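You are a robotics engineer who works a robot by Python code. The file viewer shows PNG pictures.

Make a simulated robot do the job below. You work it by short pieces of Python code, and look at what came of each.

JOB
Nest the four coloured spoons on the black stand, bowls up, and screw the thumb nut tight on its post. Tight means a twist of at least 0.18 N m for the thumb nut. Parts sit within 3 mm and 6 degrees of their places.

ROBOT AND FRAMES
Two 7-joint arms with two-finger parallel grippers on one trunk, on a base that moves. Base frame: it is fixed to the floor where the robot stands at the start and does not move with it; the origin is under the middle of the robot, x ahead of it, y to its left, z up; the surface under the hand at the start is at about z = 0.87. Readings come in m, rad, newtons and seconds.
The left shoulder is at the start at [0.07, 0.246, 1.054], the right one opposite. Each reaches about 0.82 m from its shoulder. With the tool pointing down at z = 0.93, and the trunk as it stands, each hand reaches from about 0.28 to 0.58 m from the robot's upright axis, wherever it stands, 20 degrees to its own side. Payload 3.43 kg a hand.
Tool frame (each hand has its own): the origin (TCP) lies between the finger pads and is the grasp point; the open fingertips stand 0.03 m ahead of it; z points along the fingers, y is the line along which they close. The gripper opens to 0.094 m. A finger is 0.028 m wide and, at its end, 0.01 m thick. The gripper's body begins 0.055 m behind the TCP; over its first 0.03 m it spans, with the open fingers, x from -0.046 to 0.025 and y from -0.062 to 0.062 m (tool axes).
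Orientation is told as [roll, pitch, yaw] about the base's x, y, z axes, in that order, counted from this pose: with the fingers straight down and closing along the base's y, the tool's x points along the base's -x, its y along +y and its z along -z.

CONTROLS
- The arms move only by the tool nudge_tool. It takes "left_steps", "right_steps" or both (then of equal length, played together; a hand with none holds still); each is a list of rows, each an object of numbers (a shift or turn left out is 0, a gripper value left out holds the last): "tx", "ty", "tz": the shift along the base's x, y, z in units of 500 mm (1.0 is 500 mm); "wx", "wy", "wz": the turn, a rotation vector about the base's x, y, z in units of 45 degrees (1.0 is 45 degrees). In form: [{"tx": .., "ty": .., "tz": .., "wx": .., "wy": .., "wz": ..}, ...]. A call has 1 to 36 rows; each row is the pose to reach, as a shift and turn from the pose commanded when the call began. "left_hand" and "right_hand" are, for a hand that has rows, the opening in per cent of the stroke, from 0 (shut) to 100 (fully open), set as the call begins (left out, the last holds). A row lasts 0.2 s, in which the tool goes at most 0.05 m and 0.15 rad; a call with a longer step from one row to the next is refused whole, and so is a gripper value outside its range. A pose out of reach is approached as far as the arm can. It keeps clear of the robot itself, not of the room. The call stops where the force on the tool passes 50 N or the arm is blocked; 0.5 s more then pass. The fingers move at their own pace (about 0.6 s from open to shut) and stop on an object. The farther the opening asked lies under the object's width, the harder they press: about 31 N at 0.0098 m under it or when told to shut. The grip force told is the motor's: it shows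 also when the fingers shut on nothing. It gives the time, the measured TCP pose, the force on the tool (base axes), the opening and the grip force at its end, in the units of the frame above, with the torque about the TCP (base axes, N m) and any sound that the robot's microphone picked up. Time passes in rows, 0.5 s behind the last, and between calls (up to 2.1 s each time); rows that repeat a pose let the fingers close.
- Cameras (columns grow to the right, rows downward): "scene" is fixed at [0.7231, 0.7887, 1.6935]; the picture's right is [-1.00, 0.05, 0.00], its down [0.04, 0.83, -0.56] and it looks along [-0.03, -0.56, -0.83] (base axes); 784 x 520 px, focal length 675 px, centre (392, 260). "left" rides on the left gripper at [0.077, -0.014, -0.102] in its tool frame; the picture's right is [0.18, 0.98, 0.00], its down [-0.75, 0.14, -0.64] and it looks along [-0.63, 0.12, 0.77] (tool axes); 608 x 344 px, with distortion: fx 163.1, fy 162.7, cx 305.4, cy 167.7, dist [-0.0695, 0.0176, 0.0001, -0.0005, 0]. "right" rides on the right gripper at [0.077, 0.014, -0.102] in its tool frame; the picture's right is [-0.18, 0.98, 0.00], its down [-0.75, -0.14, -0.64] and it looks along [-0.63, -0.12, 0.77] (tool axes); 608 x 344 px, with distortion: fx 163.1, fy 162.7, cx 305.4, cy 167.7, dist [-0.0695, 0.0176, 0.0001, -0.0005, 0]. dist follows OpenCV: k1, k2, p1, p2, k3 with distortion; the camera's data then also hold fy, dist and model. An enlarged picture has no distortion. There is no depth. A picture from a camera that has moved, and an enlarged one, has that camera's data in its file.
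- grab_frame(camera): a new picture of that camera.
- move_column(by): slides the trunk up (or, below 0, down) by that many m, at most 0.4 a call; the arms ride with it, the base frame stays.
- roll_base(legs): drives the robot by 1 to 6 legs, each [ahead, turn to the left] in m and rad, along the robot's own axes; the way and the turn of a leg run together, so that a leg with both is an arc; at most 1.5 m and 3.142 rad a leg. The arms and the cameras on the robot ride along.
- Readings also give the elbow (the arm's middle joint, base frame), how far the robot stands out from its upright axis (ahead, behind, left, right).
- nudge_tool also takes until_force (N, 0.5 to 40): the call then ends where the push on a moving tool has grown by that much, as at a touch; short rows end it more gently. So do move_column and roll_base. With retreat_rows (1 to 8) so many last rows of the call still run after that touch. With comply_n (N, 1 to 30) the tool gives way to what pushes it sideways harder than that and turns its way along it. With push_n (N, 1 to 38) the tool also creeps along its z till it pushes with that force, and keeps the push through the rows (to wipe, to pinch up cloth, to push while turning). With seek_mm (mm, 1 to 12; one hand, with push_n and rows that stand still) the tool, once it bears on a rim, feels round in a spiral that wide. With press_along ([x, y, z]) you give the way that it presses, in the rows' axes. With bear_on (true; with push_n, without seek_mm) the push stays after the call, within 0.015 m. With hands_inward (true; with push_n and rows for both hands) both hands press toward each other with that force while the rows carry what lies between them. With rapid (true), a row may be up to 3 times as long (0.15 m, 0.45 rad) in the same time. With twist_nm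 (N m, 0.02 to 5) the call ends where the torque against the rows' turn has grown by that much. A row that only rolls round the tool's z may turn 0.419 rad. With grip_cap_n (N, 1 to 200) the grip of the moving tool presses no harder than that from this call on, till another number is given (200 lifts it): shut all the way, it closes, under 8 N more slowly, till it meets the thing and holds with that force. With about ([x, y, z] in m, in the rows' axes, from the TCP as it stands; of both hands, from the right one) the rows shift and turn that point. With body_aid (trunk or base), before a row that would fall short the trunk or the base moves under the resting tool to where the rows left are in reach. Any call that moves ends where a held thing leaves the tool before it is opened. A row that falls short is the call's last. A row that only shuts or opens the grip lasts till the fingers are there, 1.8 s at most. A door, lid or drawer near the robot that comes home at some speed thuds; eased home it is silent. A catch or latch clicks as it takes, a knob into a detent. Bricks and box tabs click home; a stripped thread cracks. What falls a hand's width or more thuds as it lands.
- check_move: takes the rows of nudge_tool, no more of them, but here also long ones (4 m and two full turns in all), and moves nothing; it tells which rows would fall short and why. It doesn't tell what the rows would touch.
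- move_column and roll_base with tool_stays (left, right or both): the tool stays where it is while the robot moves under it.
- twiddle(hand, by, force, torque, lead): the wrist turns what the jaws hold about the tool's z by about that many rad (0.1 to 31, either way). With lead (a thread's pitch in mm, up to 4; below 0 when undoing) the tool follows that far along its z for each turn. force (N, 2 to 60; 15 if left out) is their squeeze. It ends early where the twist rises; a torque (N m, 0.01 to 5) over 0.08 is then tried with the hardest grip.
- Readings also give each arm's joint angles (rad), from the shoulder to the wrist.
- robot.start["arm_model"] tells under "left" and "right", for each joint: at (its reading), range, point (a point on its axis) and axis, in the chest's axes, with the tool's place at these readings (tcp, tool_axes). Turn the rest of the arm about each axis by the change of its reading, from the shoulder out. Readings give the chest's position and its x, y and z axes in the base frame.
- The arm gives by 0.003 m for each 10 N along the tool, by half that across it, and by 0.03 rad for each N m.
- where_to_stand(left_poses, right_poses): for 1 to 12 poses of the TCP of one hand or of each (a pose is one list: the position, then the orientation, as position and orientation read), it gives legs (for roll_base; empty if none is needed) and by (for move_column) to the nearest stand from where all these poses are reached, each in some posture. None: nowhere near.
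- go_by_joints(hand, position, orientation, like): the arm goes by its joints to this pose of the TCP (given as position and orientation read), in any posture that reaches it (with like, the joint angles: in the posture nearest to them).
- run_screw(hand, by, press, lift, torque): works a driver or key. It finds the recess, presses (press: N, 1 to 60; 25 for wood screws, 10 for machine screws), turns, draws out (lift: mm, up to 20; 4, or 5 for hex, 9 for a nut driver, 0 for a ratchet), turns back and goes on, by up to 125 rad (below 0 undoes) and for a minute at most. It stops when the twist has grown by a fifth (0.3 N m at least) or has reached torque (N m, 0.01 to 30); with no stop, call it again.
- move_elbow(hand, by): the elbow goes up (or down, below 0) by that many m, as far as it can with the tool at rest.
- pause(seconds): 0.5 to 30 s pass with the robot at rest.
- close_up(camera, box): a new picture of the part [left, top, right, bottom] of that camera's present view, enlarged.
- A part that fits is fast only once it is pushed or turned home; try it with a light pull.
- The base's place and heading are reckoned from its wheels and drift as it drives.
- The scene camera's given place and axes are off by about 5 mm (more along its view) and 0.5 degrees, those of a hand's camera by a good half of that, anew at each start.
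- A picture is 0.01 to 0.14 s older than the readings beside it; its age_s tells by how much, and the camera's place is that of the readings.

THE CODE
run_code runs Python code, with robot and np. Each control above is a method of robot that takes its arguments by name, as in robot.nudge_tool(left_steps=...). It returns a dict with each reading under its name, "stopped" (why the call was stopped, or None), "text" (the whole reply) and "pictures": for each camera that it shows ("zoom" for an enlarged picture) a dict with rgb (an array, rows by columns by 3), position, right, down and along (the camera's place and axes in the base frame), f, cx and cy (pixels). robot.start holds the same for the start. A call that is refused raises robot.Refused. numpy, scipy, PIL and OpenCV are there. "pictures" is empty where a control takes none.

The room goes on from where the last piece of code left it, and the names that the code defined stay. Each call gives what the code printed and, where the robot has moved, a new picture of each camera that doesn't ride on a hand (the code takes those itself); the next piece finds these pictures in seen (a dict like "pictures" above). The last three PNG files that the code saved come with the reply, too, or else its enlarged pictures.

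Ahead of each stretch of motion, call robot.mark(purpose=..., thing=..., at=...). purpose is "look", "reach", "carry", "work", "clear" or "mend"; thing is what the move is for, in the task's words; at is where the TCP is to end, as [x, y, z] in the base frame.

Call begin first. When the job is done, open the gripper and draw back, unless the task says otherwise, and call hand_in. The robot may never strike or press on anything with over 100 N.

Request:
begin()

```text
The code runs in /workdir/runs/start0.
clock: 0.0
left_position: [0.3763, 0.4261, 1.1034]
left_orientation: [0.001, 0.0, -0.001]
left_contact_force: [-0.4, 0.8, -0.1]
left_torque: [-0.04, 0.02, 0.0]
left_width: 0.0942
left_gripper_force: 0.1
left_joint angles: [2.96, -0.272, -0.773, 1.831, 0.824, -1.651, -0.326]
left_elbow: [0.1428, 0.1891, 1.3312]
right_position: [0.5683, -0.0294, 1.1684]
right_orientation: [0.0, -0.001, -0.001]
right_contact_force: [-0.2, -0.5, -0.6]
right_torque: [0.0, 0.0, 0.02]
right_width: 0.094
right_gripper_force: 0.0
right_joint angles: [2.325, -0.255, 0.513, 0.408, 0.717, -2.438, 1.396]
right_elbow: [0.288, -0.1586, 1.2214]
trunk travel left (down, up): [-0.634, 0.206]
robot x, y, heading: [0.0006, -0.0025, 0.001]
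stands out: [0.619, 0.272, 0.489, 0.312]
chest position: [0.0015, 0.0008, 1.053]
chest axes: [[1.0, 0.0, -0.0001], [0.0, 1.0, -0.0001], [0.0001, 0.0001, 1.0]]
at 0 s; pictures: scene
```

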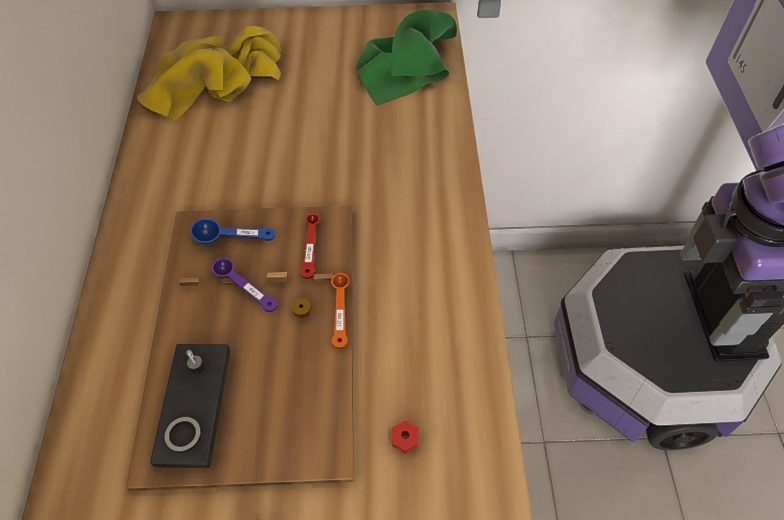

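```python
print(robot.start.keys())
print(robot.start['text'])
print(robot.start['arm_model'])
from PIL import Image
def save(p,name):
    Image.fromarray(p['rgb']).save(name)
for i,b in enumerate([[170,195,370,355],[130,325,290,485],[270,280,430,470]]):
    r=robot.close_up(camera='scene',box=b)
    p=r['pictures']['zoom']; print({k:v for k,v in p.items() if k!='rgb'},p['rgb'].shape)
    save(p,f'z{i}.png')
```

```text
dict_keys(['stopped', 'text', 'clock', 'left_position', 'left_orientation', 'left_contact_force', 'left_torque', 'left_width', 'left_gripper_force', 'left_joint angles', 'left_elbow', 'right_position', 'right_orientation', 'right_contact_force', 'right_torque', 'right_width', 'right_gripper_force', 'right_joint angles', 'right_elbow', 'trunk travel left (down, up)', 'robot x, y, heading', 'stands out', 'chest position', 'chest axes', 'pictures', 'arm_model'])
clock: 0.0
left_position: [0.3763, 0.4261, 1.1034]
left_orientation: [0.001, 0.0, -0.001]
left_contact_force: [-0.4, 0.8, -0.1]
left_torque: [-0.04, 0.02, 0.0]
left_width: 0.0942
left_gripper_force: 0.1
left_joint angles: [2.96, -0.272, -0.773, 1.831, 0.824, -1.651, -0.326]
left_elbow: [0.1428, 0.1891, 1.3312]
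right_position: [0.5683, -0.0294, 1.1684]
right_orientation: [0.0, -0.001, -0.001]
right_contact_force: [-0.2, -0.5, -0.6]
right_torque: [0.0, 0.0, 0.02]
right_width: 0.094
right_gripper_force: 0.0
right_joint angles: [2.325, -0.255, 0.513, 0.408, 0.717, -2.438, 1.396]
right_elbow: [0.288, -0.1586, 1.2214]
trunk travel left (down, up): [-0.634, 0.206]
robot x, y, heading: [0.0006, -0.0025, 0.001]
stands out: [0.619, 0.272, 0.489, 0.312]
chest position: [0.0015, 0.0008, 1.053]
chest axes: [[1.0, 0.0, -0.0001], [0.0, 1.0, -0.0001], [0.0001, 0.0001, 1.0]]
{'left': {'at': [2.96008, -0.27175, -0.77353, 1.83068, 0.82327, -1.65038, -0.32603], 'range': [[-1.15192, 2.96706], [-0.40143, 2.56563], [-2.56563, 2.56563], [0.03491, 2.51327], [-2.86234, 2.86234], [-2.86234, 2.86234], [-3.00197, 3.00197]], 'point': [[0.0699, 0.177, 0.0001], [0.0699, 0.2462, 0.0001], [0.085, 0.2228, 0.0824], [0.1421, 0.1884, 0.2761], [0.2242, 0.2628, 0.2833], [0.3761, 0.4264, 0.2402], [0.3762, 0.4264, 0.1852]], 'axis': [[0.0, -1.0, -0.0001], [-0.9836, 0.0, 0.1804], [-0.1738, 0.2686, -0.9475], [-0.6525, 0.6892, 0.315], [-0.6682, -0.7194, 0.1898], [0.2769, -0.8205, 0.5], [-0.0006, -0.0004, 1.0]], 'slides': [False, False, False, False, False, False, False], 'tcp': [0.3763, 0.4265, 0.0502], 'tool_axes': [[-1.0, 0.0002, -0.0006], [0.0002, 1.0, 0.0004], [0.0006, 0.0004, -1.0]]}, 'right': {'at': [2.32478, -0.25464, 0.51278, 0.40823, 0.71698, -2.43822, 1.39714], 'range': [[-1.15192, 2.96706], [-0.40143, 2.56563], [-2.56563, 2.56563], [0.03491, 2.51327], [-2.86234, 2.86234], [-2.86234, 2.86234], [-3.00197, 3.00197]], 'point': [[0.0699, -0.1772, 0.0001], [0.0699, -0.2464, 0.0001], [0.1311, -0.2245, 0.0576], [0.2891, -0.1594, 0.1706], [0.3744, -0.1244, 0.2325], [0.5674, -0.029, 0.3058], [0.5675, -0.029, 0.2508]], 'axis':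 [[0.0, -1.0, -0.0001], [0.6847, 0.0001, -0.7288], [0.7053, 0.2519, 0.6626], [-0.4959, 0.8433, 0.2073], [0.8485, 0.4197, 0.3225], [0.8533, -0.1495, -0.4995], [0.0008, 0.0002, -1.0]], 'slides': [False, False, False, False, False, False, False], 'tcp': [0.5676, -0.0289, 0.1158], 'tool_axes': [[-1.0, 0.0, -0.0008], [0.0, 1.0, 0.0002], [0.0008, 0.0002, -1.0]]}}
{'position': array([0.7231, 0.7887, 1.6935]), 'right': array([-0.9987,  0.0513,  0.    ]), 'down': array([ 0.0425,  0.8269, -0.5608]), 'along': array([-0.0288, -0.5601, -0.828 ]), 'f': 2193.1, 'cx': 788.5, 'cy': 211.2, 'age_s': 0.028} (520, 784, 3)
{'position': array([0.7231, 0.7887, 1.6935]), 'right': array([-0.9987,  0.0513,  0.    ]), 'down': array([ 0.0425,  0.8269, -0.5608]), 'along': array([-0.0288, -0.5601, -0.828 ]), 'f': 2193.1, 'cx': 983.5, 'cy': -211.2, 'age_s': 0.028} (520, 784, 3)
{'position': array([0.7231, 0.7887, 1.6935]), 'right': array([-0.9987,  0.0513,  0.    ]), 'down': array([ 0.0425,  0.8269, -0.5608]), 'along': array([-0.0288, -0.5601, -0.828 ]), 'f': 1846.8, 'cx': 506.9, 'cy': -54.7, 'age_s': 0.028} (520, 784, 3)
at 0 s; pictures: z0.png, z1.png, z2.png
```

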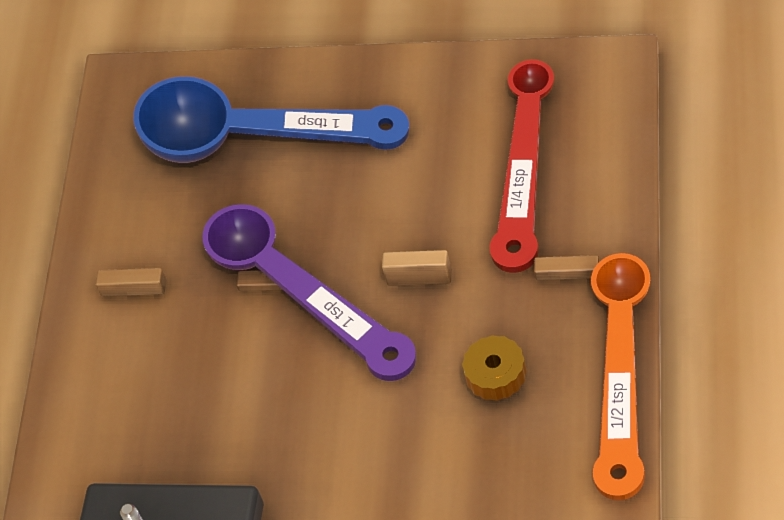

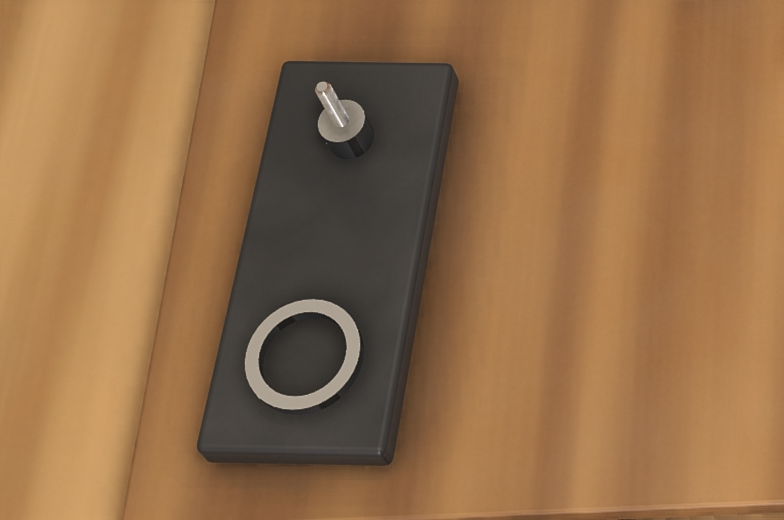

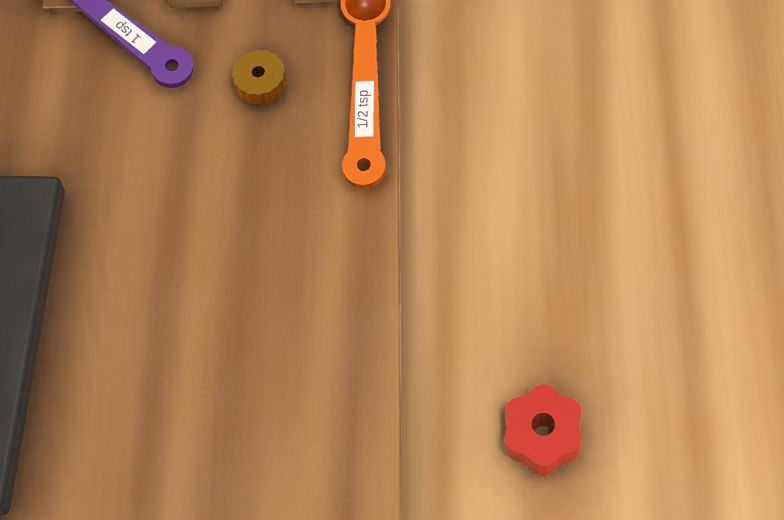

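```python
import cv2
P0={}
for c in ['left','right','scene']:
    r=robot.grab_frame(camera=c); p=r['pictures'][c]; P0[c]=p
    print({k:v for k,v in p.items() if k!='rgb'})
    if c!='scene':
        Image.fromarray(p['rgb']).resize((1216,688),Image.LANCZOS).save(f'{c}.png')
def ray(p,u,v):
    if 'dist' in p and p['dist'] is not None:
        K=np.array([[p['f'],0,p['cx']],[0,p.get('fy',p['f']),p['cy']],[0,0,1]])
        x,y=cv2.undistortPointsIter(np.array([[[u,v]]],float),K,np.array(p['dist'],float),None,None,(3,100,1e-9))[0,0]
    else:
        x=(u-p['cx'])/p['f'];y=(v-p['cy'])/p['f']
    d=np.array(p['along'])+x*np.array(p['right'])+y*np.array(p['down'])
    return np.array(p['position']),d/np.linalg.norm(d)
def onz(p,u,v,z):
    o,d=ray(p,u,v);return o+d*(z-o[2])/d[2]
def proj(p,X):
    X=np.atleast_2d(X)-p['position']
    c=np.stack([X@p['right'],X@p['down'],X@p['along']],1)
    if 'dist' in p and p['dist'] is not None:
        K=np.array([[p['f'],0,p['cx']],[0,p.get('fy',p['f']),p['cy']],[0,0,1]])
        return cv2.projectPoints(c,np.zeros(3),np.zeros(3),K,np.array(p['dist'],float))[0][:,0]
    return np.stack([c[:,0]/c[:,2]*p['f']+p['cx'],c[:,1]/c[:,2]*p['f']+p['cy']],1)
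np.set_printoptions(precision=4,suppress=True)
for n,(u,v) in dict(post=(194,361),ring=(182,433),bb=(205,230),bh=(268,233),pb=(222,267),ph=(269,303),rb=(313,218),rh=(307,270),ob=(340,281),oh=(339,340),nut=(301,305),star=(405,434),c1=(176,212),c2=(352,206),c3=(352,480),c4=(128,488),e1=(456,3),e2=(529,515)).items():
    print(n,onz(P0['scene'],u,v,0.88))
```

```text
{'position': array([0.2985, 0.4121, 1.2068]), 'right': array([-1.838e-01,  9.829e-01, -6.000e-04]), 'down': array([0.7532, 0.1412, 0.6424]), 'along': array([ 0.6316,  0.1177, -0.7664]), 'f': 163.1, 'cx': 305.4, 'cy': 167.7, 'fy': 162.7, 'dist': array([-0.0695,  0.0176,  0.0001, -0.0005,  0.    ]), 'model': 'radial', 'age_s': 0.025}
{'position': array([ 0.4926, -0.0147,  1.2713]), 'right': array([ 1.847e-01,  9.828e-01, -1.000e-04]), 'down': array([ 0.7526, -0.1413,  0.6431]), 'along': array([ 0.632 , -0.1189, -0.7658]), 'f': 163.1, 'cx': 305.4, 'cy': 167.7, 'fy': 162.7, 'dist': array([-0.0695,  0.0176,  0.0001, -0.0005,  0.    ]), 'model': 'radial', 'age_s': 0.03}
{'position': array([0.7231, 0.7887, 1.6935]), 'right': array([-0.9987,  0.0513,  0.    ]), 'down': array([ 0.0425,  0.8269, -0.5608]), 'along': array([-0.0288, -0.5601, -0.828 ]), 'f': 674.8, 'cx': 392.0, 'cy': 260.0, 'age_s': 0.028}
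post [0.9645 0.386  0.88  ]
ring [0.9683 0.4839 0.88  ]
bb [0.9724 0.1697 0.88  ]
bh [0.8776 0.1801 0.88  ]
pb [0.9409 0.238  0.88  ]
ph [0.87  0.302 0.88 ]
rb [0.8108 0.1552 0.88  ]
rh [0.8181 0.2495 0.88  ]
ob [0.7707 0.2707 0.88  ]
oh [0.7728 0.3648 0.88  ]
nut [0.8253 0.3075 0.88  ]
star [0.6921 0.4994 0.88  ]
c1 [1.0202 0.1329 0.88  ]
c2 [0.7511 0.135  0.88  ]
c3 [0.7587 0.5525 0.88  ]
c4 [1.0239 0.5482 0.88  ]
e1 [ 0.5381 -0.3634  0.88  ]
e2 [0.5545 0.6031 0.88  ]
at 0 s; pictures: left.png, right.png
```

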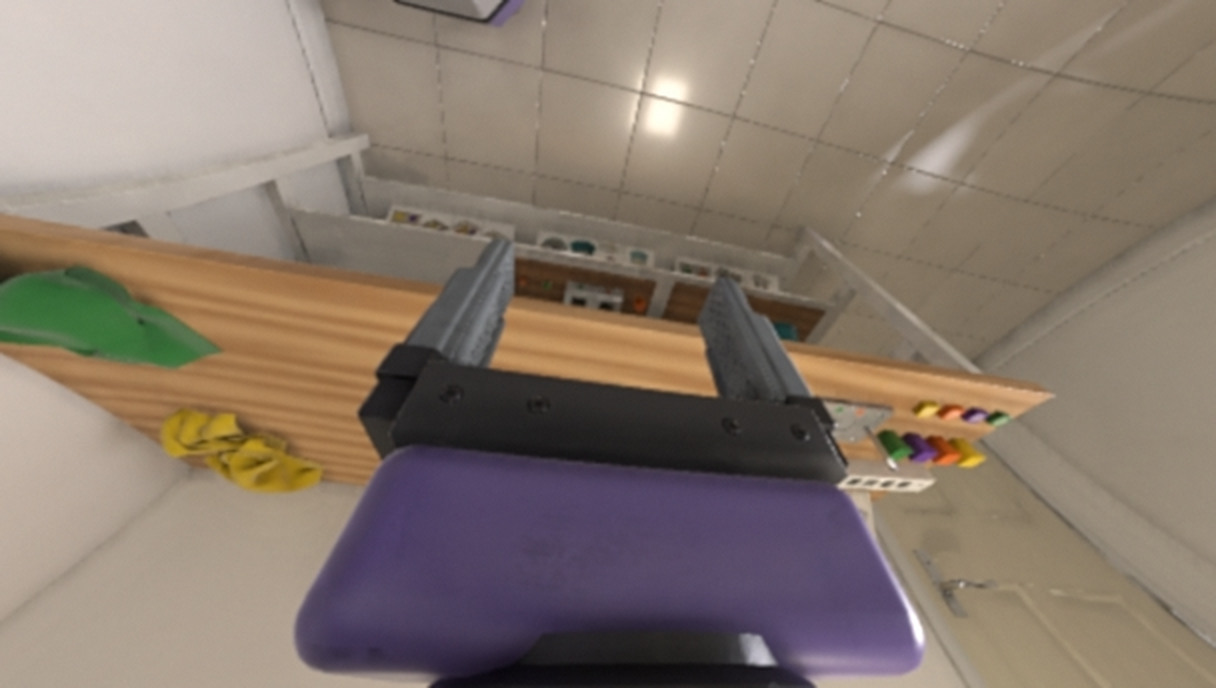

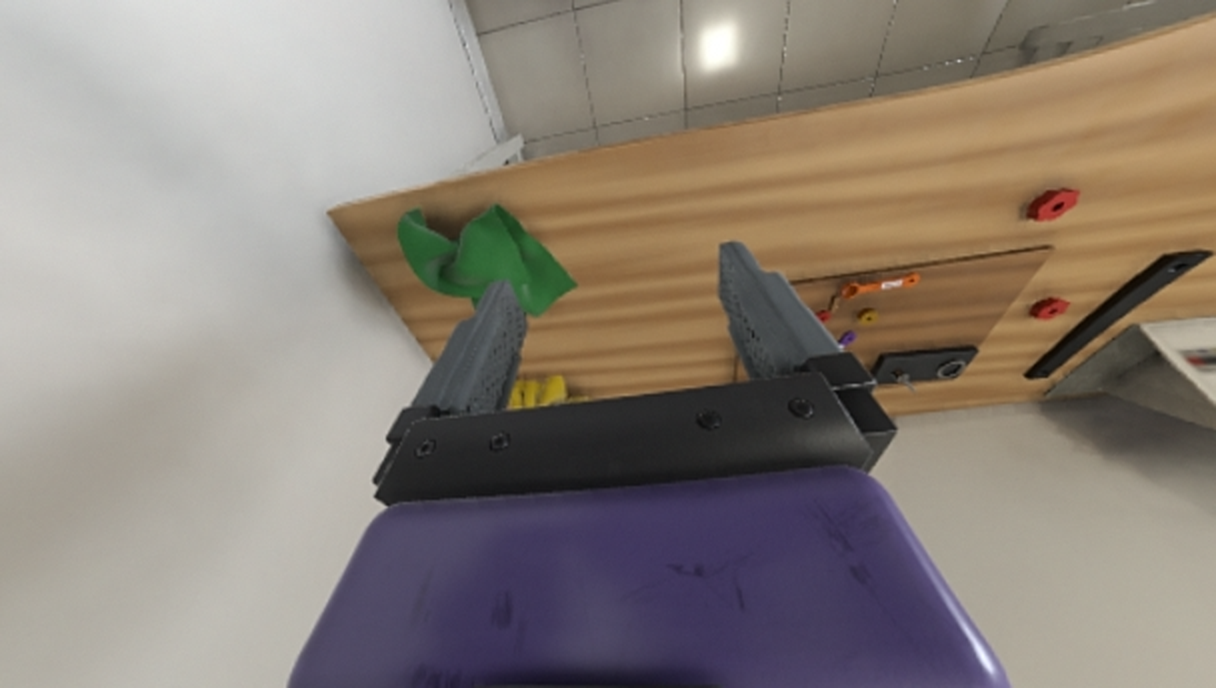

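```python
Z={}
def zoom(cam,box,name):
    r=robot.close_up(camera=cam,box=[float(x) for x in box]); p=r['pictures']['zoom']; Z[name]=p; save(p,name+'.png'); return p
zoom('right',[395,115,535,205],'r0')
zoom('scene',[160,335,235,385],'s_post')
zoom('scene',[180,205,290,278],'s_blue')
for k in Z: print(k,Z[k]['rgb'].shape,Z[k]['f'],Z[k]['cx'],Z[k]['cy'],Z[k]['along'])
```

```text
r0 (346, 608, 3) 582.8 -300.4 202.4 [ 0.632  -0.1189 -0.7658]
s_post (520, 784, 3) 7017.8 2414.8 -780.0 [-0.0288 -0.5601 -0.828 ]
s_blue (520, 784, 3) 4806.7 1510.4 391.8 [-0.0288 -0.5601 -0.828 ]
at 0 s; pictures: r0.png, s_post.png, s_blue.png
```

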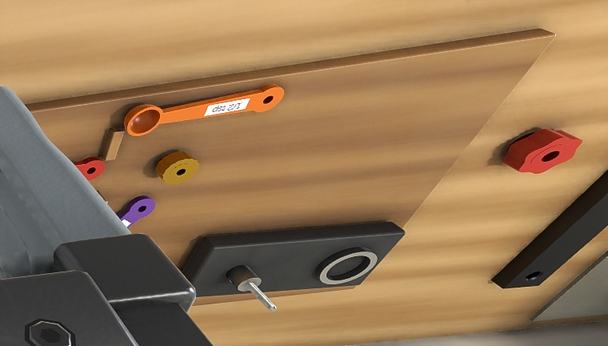

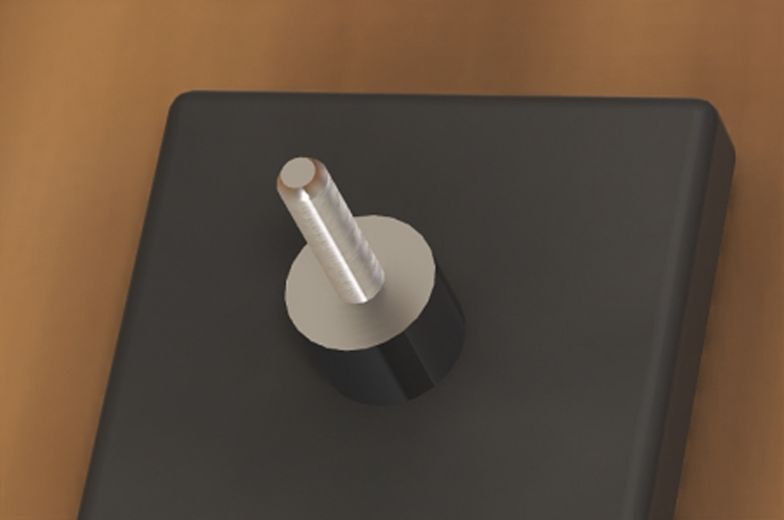

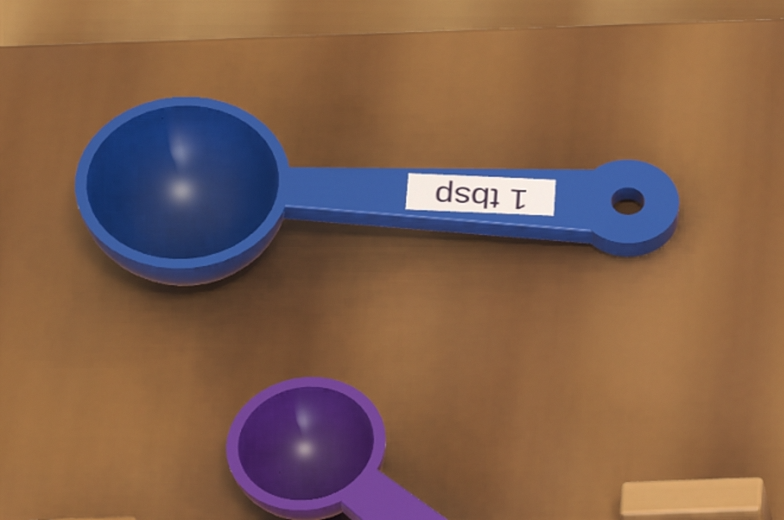

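```python
def tri(obs):
    A=np.zeros((3,3));b=np.zeros(3);R=[]
    for p,u,v in obs:
        o,d=ray(p,u,v);M=np.eye(3)-np.outer(d,d);A+=M;b+=M@o;R.append((o,M))
    X=np.linalg.solve(A,b)
    return X,np.array([np.linalg.norm(M@(X-o)) for o,M in R])
zoom('scene',[200,245,320,325],'s_purple')
zoom('scene',[255,205,375,285],'s_red')
zoom('scene',[260,268,386,352],'s_orange')
print('post top',tri([(Z['r0'],274,308),(Z['s_post'],298,173)]))
print('collar top',tri([(Z['r0'],250,284),(Z['s_post'],360,283)]))
print('corner',tri([(Z['r0'],555,35),(P0['scene'],352,480)]))
```

```text
post top (array([0.9603, 0.3994, 0.9443]), array([0.0076, 0.0076]))
collar top (array([0.9604, 0.3998, 0.9161]), array([0.0083, 0.0083]))
corner (array([0.7668, 0.5488, 0.8795]), array([0.0087, 0.0087]))
at 0 s; pictures: s_purple.png, s_red.png, s_orange.png
```

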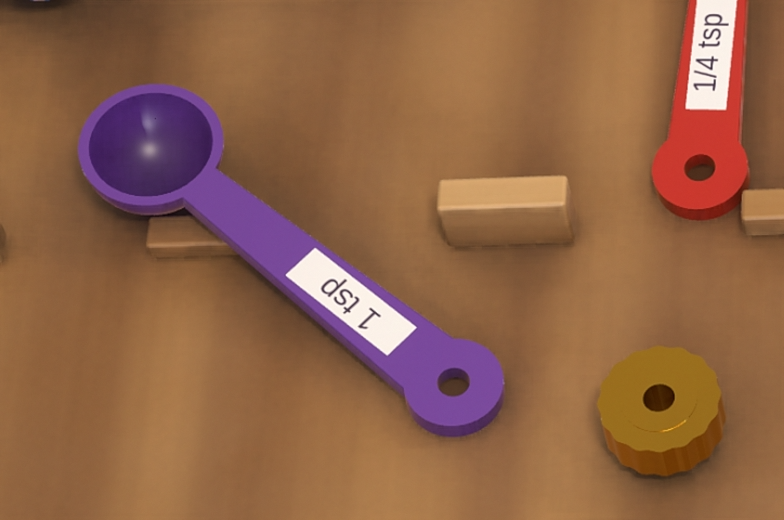

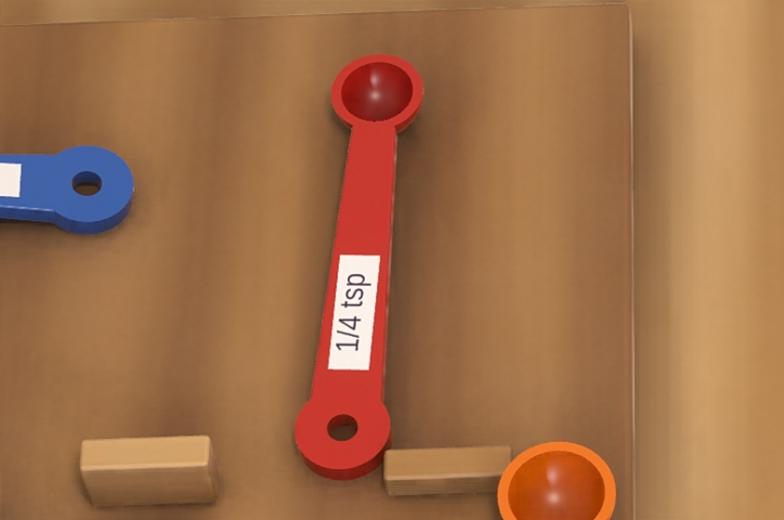

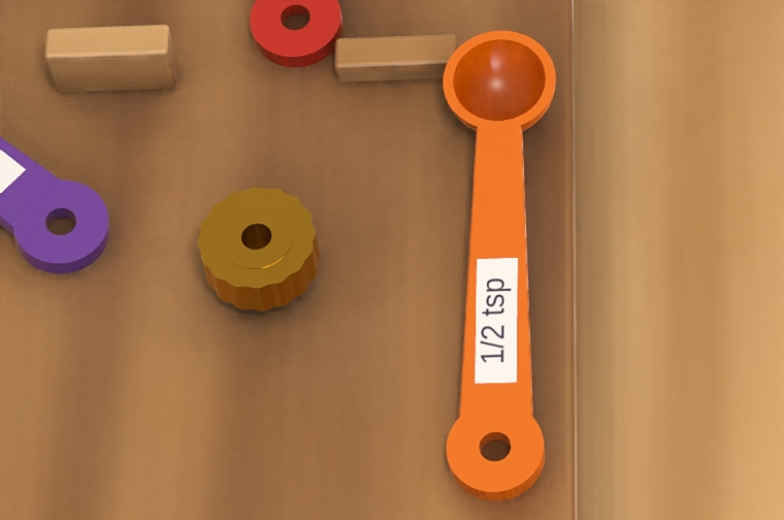

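```python
D=np.radians
poses=[[0.91,0.185,0.912,0,0,D(-3)],[0.895,0.285,0.912,0,0,D(-40)],[0.775,0.335,0.91,0,0,D(-91)],[0.818,0.22,0.91,0,0,D(-94)],[0.825,0.315,0.91,0,0,0],[0.958,0.435,0.935,0,0,D(87)],[0.958,0.435,1.0,0,0,D(87)],[0.957,0.40,0.96,0,0,0]]
r=robot.where_to_stand(left_poses=poses);print(r['text'])
for z in (0.1,0.2,0.25,0.3):
    print(z,onz(P0['scene'],560,305,z),onz(P0['scene'],572,372,z),onz(P0['scene'],690,436,z))
print('leg foot',onz(P0['left'],182,70,0),'rear foot',onz(P0['left'],403,115,0), onz(P0['right'],260,70,0))
zoom('left',[130,50,450,200],'l0')
```

```text
legs: [[0.0, 0.197], [0.3824, 0.0], [0.0, -0.459]]
by: 0.0
0.1 [ 0.2175 -0.1176  0.1   ] [0.2246 0.0808 0.1   ] [-0.0272  0.2624  0.1   ]
0.2 [ 0.2492 -0.0607  0.2   ] [0.2559 0.1252 0.2   ] [0.0199 0.2954 0.2   ]
0.25 [ 0.2651 -0.0323  0.25  ] [0.2715 0.1475 0.25  ] [0.0434 0.3119 0.25  ]
0.3 [ 0.2809 -0.0038  0.3   ] [0.2872 0.1697 0.3   ] [0.0669 0.3285 0.3   ]
leg foot [ 0.608  -0.3657  0.    ] rear foot [0.626  1.2452 0.    ] [ 0.6172 -0.3566  0.    ]
at 0 s; pictures: scene, l0.png
```

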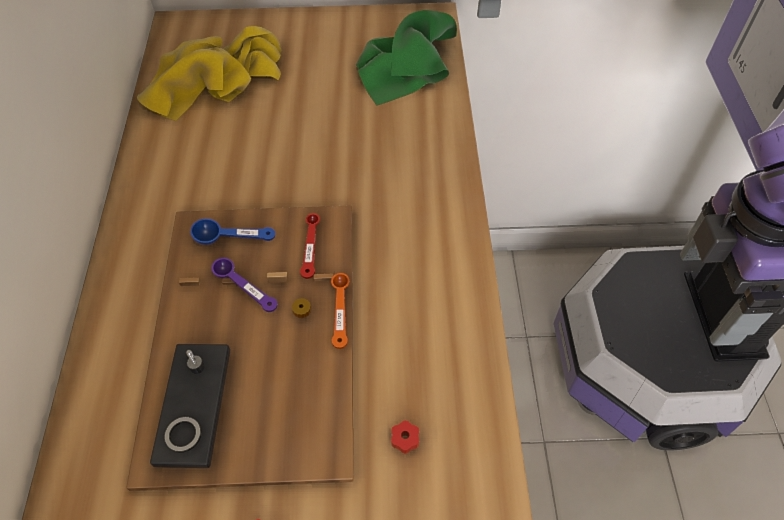

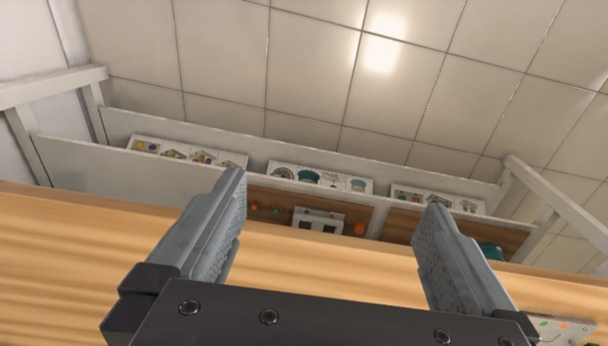

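```python
from scipy.spatial.transform import Rotation as Rot
from scipy.optimize import least_squares
for z in (0.1,0.15,0.2): print('shelf',z,onz(Z['l0'],100,108,z),onz(Z['l0'],500,186,z))
for z in (0.4,0.5): print('shelf2',z,onz(Z['l0'],32,137,z),onz(Z['l0'],535,224,z))
AM=robot.start['arm_model']['left']
R0=np.diag([-1.,1,-1])
def Rtool(rpy): return Rot.from_euler('xyz',rpy).as_matrix()@R0
def fk(q,M=AM):
    R=np.eye(3);t=np.zeros(3);pts=[]
    for i in range(7):
        a=np.array(M['axis'][i]);a/=np.linalg.norm(a);p=np.array(M['point'][i])
        pts.append(R@p+t)
        Ri=Rot.from_rotvec(a*(q[i]-M['at'][i])).as_matrix()
        t=R@(p-Ri@p)+t;R=R@Ri
    return R@np.array(M['tcp'])+t,R@np.array(M['tool_axes']).T,pts
lo,hi=np.array(AM['range']).T
def ik(pos,Rw,base,cz,q0,w=0.003):
    Rb=Rot.from_euler('z',base[2]).as_matrix()
    pc=Rb.T@(np.array(pos)-np.array([base[0],base[1],cz]));Rc=Rb.T@Rw
    def f(q):
        p,R,_=fk(q);return np.r_[p-pc,0.3*Rot.from_matrix(R@Rc.T).as_rotvec(),w*(q-q0)]
    s=least_squares(f,np.clip(q0,lo+.011,hi-.011),bounds=(lo+.01,hi-.01));return s.x,np.linalg.norm(s.fun[:6])
for base,cz in [((0.375,0.075,-0.26),1.053),((0.38,0.0,0),1.053),((0.37,0.07,-0.35),1.15),((0.36,0.05,-0.4),1.2)]:
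    print(base,cz);q=np.array(AM['at'])
    for P in poses:
        q,e=ik(P[:3],Rtool(P[3:]),base,cz,q);print('  ',np.round(q,2),round(e,4),np.round(fk(q)[2][3],2))
```

```text
shelf 0.1 [ 0.7028 -0.345   0.1   ] [0.7171 1.1967 0.1   ]
shelf 0.15 [ 0.6845 -0.3108  0.15  ] [0.6982 1.1612 0.15  ]
shelf 0.2 [ 0.6662 -0.2766  0.2   ] [0.6793 1.1258 0.2   ]
shelf2 0.4 [ 0.705 -0.345  0.4  ] [0.7087 1.1748 0.4   ]
shelf2 0.5 [ 0.6546 -0.2512  0.5   ] [0.6578 1.0802 0.5   ]
(0.375, 0.075, -0.26) 1.053
   [ 2.65 -0.39 -0.25  1.86  0.88 -1.1   0.09] 0.0 [0.22 0.14 0.23]
   [ 2.74 -0.11 -0.33  1.99  0.57 -0.96 -0.66] 0.0 [0.21 0.22 0.25]
   [ 2.96 -0.3  -0.5   2.43  0.76 -0.89 -1.96] 0.0002 [0.15 0.17 0.27]
   [ 2.93 -0.39 -0.16  2.25  0.84 -0.95 -1.64] 0.0 [0.16 0.14 0.26]
   [ 2.78 -0.39 -0.51  2.26  0.96 -1.01 -0.37] 0.0001 [0.19 0.15 0.25]
   [ 2.37 -0.08 -0.86  1.6   1.05 -1.33  1.15] 0.0001 [0.29 0.25 0.19]
   [ 2.46 -0.09 -0.9   1.53  1.04 -1.5   1.27] 0.0 [0.27 0.24 0.21]
   [ 2.61  0.05 -0.58  1.63  0.62 -1.24 -0.08] 0.0001 [0.24 0.28 0.24]
(0.38, 0.0, 0) 1.053
   [ 2.57 -0.39 -0.15  1.66  0.81 -1.16  0.06] 0.0 [0.24 0.14 0.21]
   [ 2.61 -0.11 -0.19  1.74  0.53 -1.06 -0.67] 0.0 [0.24 0.22 0.23]
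   [ 2.96  0.17 -0.22  2.19  0.05 -0.86 -1.48] 0.0001 [0.15 0.3  0.27]
   [ 2.83  0.01  0.08  2.07  0.19 -0.89 -1.3 ] 0.0 [0.19 0.25 0.27]
   [ 2.75 -0.17 -0.29  2.02  0.62 -0.96 -0.22] 0.0001 [0.21 0.2  0.25]
   [ 2.29  0.02 -0.57  1.22  0.84 -1.41  1.33] 0.0002 [0.3  0.27 0.17]
   [ 2.37  0.03 -0.58  1.13  0.86 -1.59  1.44] 0.0 [0.29 0.27 0.19]
   [ 2.45  0.17 -0.25  1.27  0.43 -1.38  0.08] 0.0001 [0.27 0.3  0.2 ]
(0.37, 0.07, -0.35) 1.15
   [ 2.4  -0.39 -0.38  1.94  1.08 -0.88 -0.21] 0.0 [0.27 0.15 0.18]
   [ 2.48 -0.09 -0.46  2.04  0.81 -0.71 -1.02] 0.0001 [0.27 0.23 0.21]
   [ 2.81  0.16 -0.55  2.47  0.22 -0.36 -1.84] 0.0001 [0.19 0.31 0.26]
   [ 2.69 -0.03 -0.17  2.32  0.39 -0.46 -1.57] 0.0 [0.22 0.24 0.25]
   [ 2.6  -0.08 -0.51  2.3   0.87 -0.57 -0.59] 0.0001 [0.24 0.24 0.23]
   [ 2.26  0.1  -0.83  1.66  1.02 -1.05  0.97] 0.0001 [0.3  0.3  0.17]
   [ 2.37  0.05 -0.9   1.65  0.99 -1.2   1.07] 0.0 [0.28 0.28 0.19]
   [ 2.53  0.24 -0.6   1.72  0.48 -0.93 -0.19] 0.0001 [0.25 0.33 0.21]
(0.36, 0.05, -0.4) 1.2
   [ 2.24 -0.3  -0.46  1.92  1.18 -0.78 -0.4 ] 0.0001 [0.31 0.17 0.15]
   [ 2.33  0.02 -0.53  2.    0.94 -0.61 -1.24] 0.0001 [0.3  0.27 0.18]
   [ 2.65  0.34 -0.64  2.39  0.28 -0.19 -2.08] 0.0001 [0.22 0.36 0.22]
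   [ 2.52  0.08 -0.27  2.29  0.45 -0.29 -1.81] 0.0 [0.26 0.28 0.22]
   [ 2.45  0.11 -0.57  2.24  0.96 -0.43 -0.83] 0.0001 [0.27 0.29 0.2 ]
   [ 2.14  0.24 -0.85  1.59  1.08 -0.99  0.87] 0.0002 [0.31 0.34 0.13]
   [ 2.26  0.17 -0.93  1.61  1.05 -1.12  0.95] 0.0 [0.3  0.32 0.16]
   [ 2.41  0.35 -0.66  1.67  0.53 -0.84 -0.33] 0.0001 [0.26 0.36 0.18]
at 0 s; pictures: none, as the robot has not moved
```

```python
robot.mark(purpose='reach',thing='blue spoon',at=[0.736,0.426,1.103])
S=robot.roll_base(legs=[[0.36,0.0]]);print(S['text'])
def grab(c,name,up=2):
    r=robot.grab_frame(camera=c); p=r['pictures'][c]; Z[name]=p
    Image.fromarray(p['rgb']).resize((p['rgb'].shape[1]*up,p['rgb'].shape[0]*up),Image.LANCZOS).save(name+'.png'); return r
r=grab('left','L1');grab('right','R1');print(r.keys())
```

```text
clock: 2.7
left_position: [0.7388, 0.4259, 1.1027]
left_orientation: [0.001, 0.0, -0.002]
left_contact_force: [-0.6, 0.3, 0.9]
left_torque: [0.02, -0.01, 0.02]
left_width: 0.0942
left_gripper_force: 0.1
left_joint angles: [2.96, -0.272, -0.773, 1.831, 0.824, -1.651, -0.326]
left_elbow: [0.5041, 0.1894, 1.3315]
right_position: [0.9303, -0.0296, 1.1696]
right_orientation: [0.0, -0.001, -0.003]
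right_contact_force: [-0.1, 0.0, 0.6]
right_torque: [-0.01, 0.04, 0.01]
right_width: 0.094
right_gripper_force: 0.1
right_joint angles: [2.325, -0.255, 0.513, 0.408, 0.717, -2.438, 1.396]
right_elbow: [0.6508, -0.1602, 1.224]
trunk travel left (down, up): [-0.634, 0.206]
robot x, y, heading: [0.3628, -0.0029, -0.002]
stands out: [0.621, 0.272, 0.489, 0.312]
chest position: [0.3615, -0.0014, 1.0531]
chest axes: [[1.0, -0.0012, -0.0011], [0.0012, 1.0, -0.0001], [0.0011, 0.0001, 1.0]]
dict_keys(['stopped', 'text', 'taken', 'pictures'])
at 3 s; pictures: scene, L1.png, R1.png
```

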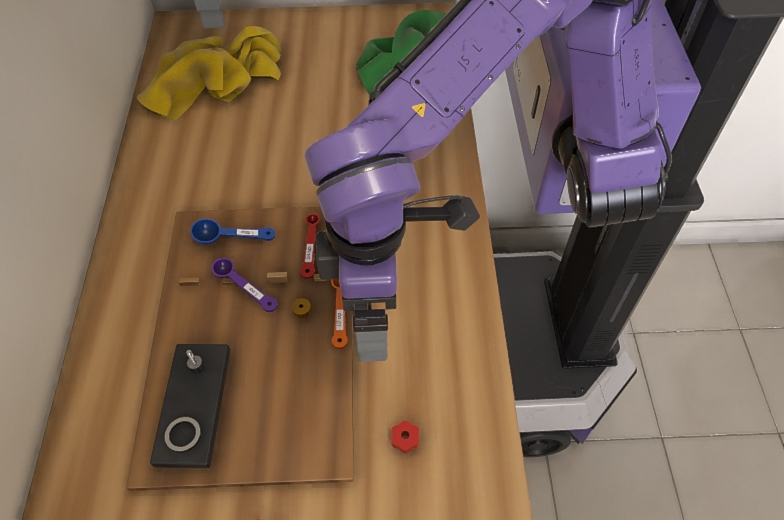

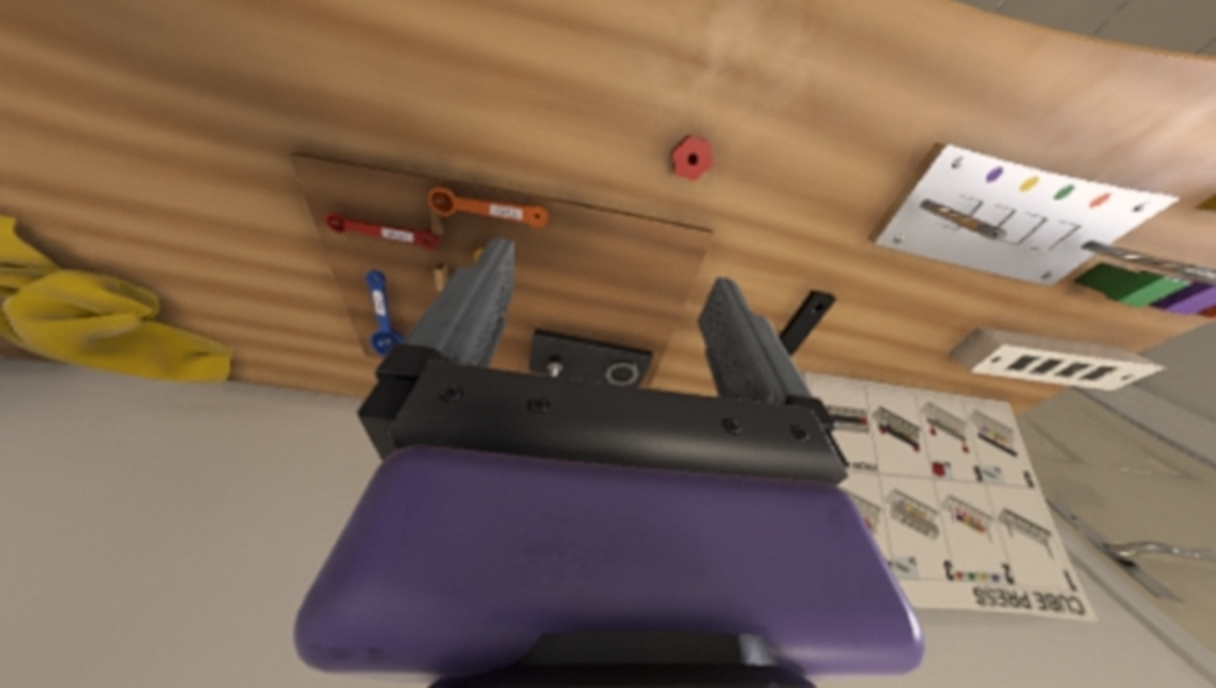

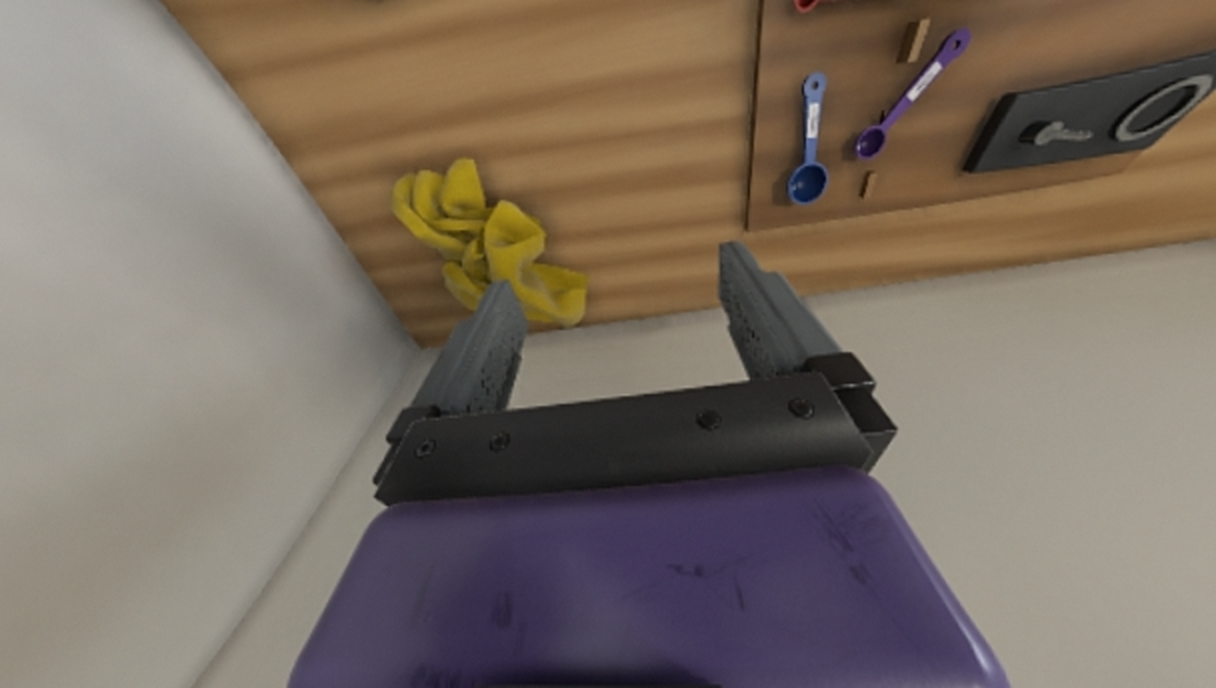

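```python
ST={}
def look(cam,X,name,mag=6,full=None):
    p=full or robot.grab_frame(camera=cam)['pictures'][cam]
    H,W=p['rgb'].shape[:2]
    u,v=proj(p,np.array(X))[0];w=W/mag/2;h=H/mag/2
    u=np.clip(u,w,W-w);v=np.clip(v,h,H-h)
    z=zoom(cam,[u-w,v-h,u+w,v+h],name);ST[name]=S;return z
def sheet(names,out,cols=2):
    ims=[Z[n]['rgb'] if isinstance(n,str) else n for n in names]
    h=max(i.shape[0] for i in ims);w=max(i.shape[1] for i in ims)
    rows=-(-len(ims)//cols);A=np.zeros((rows*h,cols*w,3),np.uint8)
    for k,i in enumerate(ims):A[k//cols*h:k//cols*h+i.shape[0],k%cols*w:k%cols*w+i.shape[1]]=i
    Image.fromarray(A).save(out+'.png')
def zoom(cam,box,name):
    r=robot.close_up(camera=cam,box=[float(x) for x in box]); p=r['pictures']['zoom']; Z[name]=p; ST[name]=S; return p
zoom('left',[200,80,290,135],'L1a');zoom('left',[140,90,240,185],'L1b');zoom('left',[250,150,345,200],'L1c');zoom('left',[310,60,400,160],'L1d')
sheet(['L1a','L1b','L1c','L1d'],'a')
zoom('right',[380,5,500,110],'R1a');zoom('right',[490,20,607,90],'R1b')
sheet(['R1a','R1b'],'b')
for k in ['L1','L1a','L1d','R1','R1a']: print(k,Z[k]['rgb'].shape,Z[k]['position'],Z[k]['along'],Z[k]['f'])
CT=np.array([0.077,-0.014,-0.102])
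print(np.array(S['left_position'])+Rtool(S['left_orientation'])@CT, S['left_orientation'])
```

```text
L1 (344, 608, 3) [0.6617 0.4101 1.2061] [ 0.6315  0.1187 -0.7662] 163.1
L1a (346, 608, 3) [0.6617 0.4101 1.2061] [ 0.6315  0.1187 -0.7662] 955.7
L1d (346, 608, 3) [0.6617 0.4101 1.2061] [ 0.6315  0.1187 -0.7662] 533.4
R1 (344, 608, 3) [ 0.8545 -0.0149  1.2697] [ 0.6304 -0.1192 -0.7671] 163.1
R1a (346, 608, 3) [ 0.8545 -0.0149  1.2697] [ 0.6304 -0.1192 -0.7671] 485.2
[0.6618 0.412  1.2047] [0.001, 0.0, -0.002]
at 3 s; pictures: a.png, b.png
```

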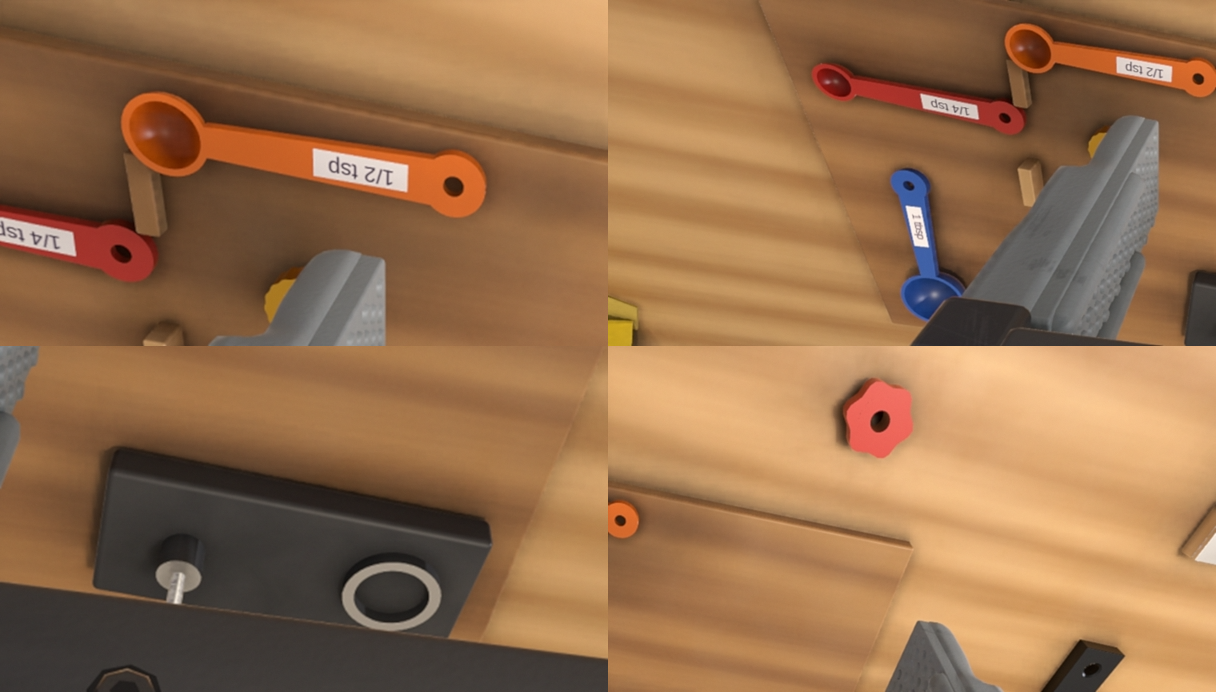

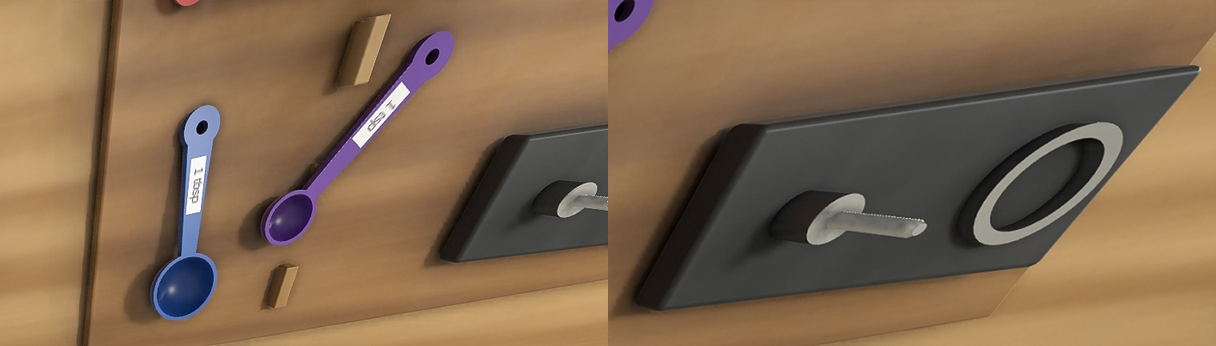

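```python
def camof(n): return 'scene' if n[0] in 'sS' else ('left' if n[0] in 'lL' else 'right')
import re
def grp(n): return 's' if n[0] in 'sS' else re.match(r'[A-Za-z]\d+',n).group(0).upper()
PT={'oh':[('L1a',453,186),('L1b',590,79),('s_orange',495,447)],'ob':[('L1a',164,134),('s_orange',499,80)],
'rh':[('L1a',121,253),('s_red',342,427)],'rb':[('L1b',225,82),('s_red',377,92)],
'bh':[('L1b',301,186),('R1a',202,128),('s_blue',627,201)],'bb':[('R1a',186,286),('s_blue',183,183)],
'ph':[('R1a',432,57),('s_purple',454,382)],'pb':[('R1a',289,218),('s_purple',151,145)],
'collar':[('L1c',178.5,231),('R1b',227,218),('s_post',360,283)],'top':[('R1b',311,229),('s_post',298,173)],
'ring':[('L1c',391,250),('R1b',440,184),('s_stand',303,354)],'star':[('L1d',272,75),('s_star',543,424)]}
zoom('scene',[130,325,290,485],'s_stand');zoom('scene',[270,280,430,470],'s_star')
HE={c:np.zeros(6) for c in ('left','right','scene')};GP={}
def cam(n,he=None,gp=None):
    p=Z[n];he=HE[camof(n)] if he is None else he;gp=GP.get(grp(n),np.zeros(6)) if gp is None else gp
    R=np.stack([p['right'],p['down'],p['along']],1);U,_,Vt=np.linalg.svd(R);R=U@Vt
    t=p['position']+R@he[:3]+gp[:3];R=Rot.from_rotvec(gp[3:]).as_matrix()@R@Rot.from_rotvec(he[3:]).as_matrix()
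    q=dict(p);q.update(position=t,right=R[:,0],down=R[:,1],along=R[:,2]);return q
names=list(PT);X0=np.array([tri([(Z[n],u,v) for n,u,v in PT[k]])[0] for k in names])
def f(x):
    he={'left':x[0:6],'right':x[6:12],'scene':x[12:18]};X=x[18:].reshape(-1,3);r=[]
    for k,Xk in zip(names,X):
        for n,u,v in PT[k]:
            r+=list((proj(cam(n,he[camof(n)]),Xk)[0]-[u,v])/1.5)
    r+=list(he['left']/([.002]*3+[.003]*3))+list(he['right']/([.003]*3+[.005]*3))+list(he['scene']/([.008]*3+[.009]*3))
    return np.array(r)
s=least_squares(f,np.r_[np.zeros(18),X0.ravel()],x_scale=0.001);print(s.cost,s.x[:18].reshape(3,6))
HE.update(left=s.x[:6],right=s.x[6:12],scene=s.x[12:18])
W=dict(zip(names,s.x[18:].reshape(-1,3)))
for k in W:print(k,W[k])
for c in 'bpor':
    d=W[c+'b']-W[c+'h'];print(c,np.linalg.norm(d),np.degrees(np.arctan2(d[1],d[0])),np.degrees(np.arcsin(d[2]/np.linalg.norm(d))))
d=W['ring']-W['collar'];print(d,np.degrees(np.arctan2(d[1],d[0])))
```

```text
3.4909738050524926 [[ 0.0007  0.0003 -0.0001 -0.0002  0.0017 -0.0007]
 [-0.0014 -0.001  -0.0004  0.0006 -0.0035 -0.0002]
 [-0.009  -0.0017  0.0033  0.0029 -0.0096  0.0024]]
oh [0.7894 0.3606 0.8834]
ob [0.7877 0.2697 0.8887]
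rh [0.8354 0.2459 0.8826]
rb [0.829  0.1549 0.886 ]
bh [0.8954 0.1767 0.8845]
bb [0.9841 0.1784 0.8996]
ph [0.8865 0.299  0.884 ]
pb [0.9547 0.2401 0.8926]
collar [0.9721 0.3971 0.9118]
top [0.972  0.397  0.9415]
ring [0.9779 0.4872 0.9022]
star [0.7093 0.496  0.8845]
b 0.09003069156226041 1.0817505939243164 9.613698804116277
p 0.09048821840641989 -40.853489108704714 5.46309131761131
o 0.09101758009222186 -91.09189047437363 3.388833624893536
r 0.09122728586158635 -94.02307313322704 2.12867037207405
[ 0.0059  0.0901 -0.0097] 86.26782568407711
at 3 s; pictures: 027_zoom.png, 028_zoom.png
```

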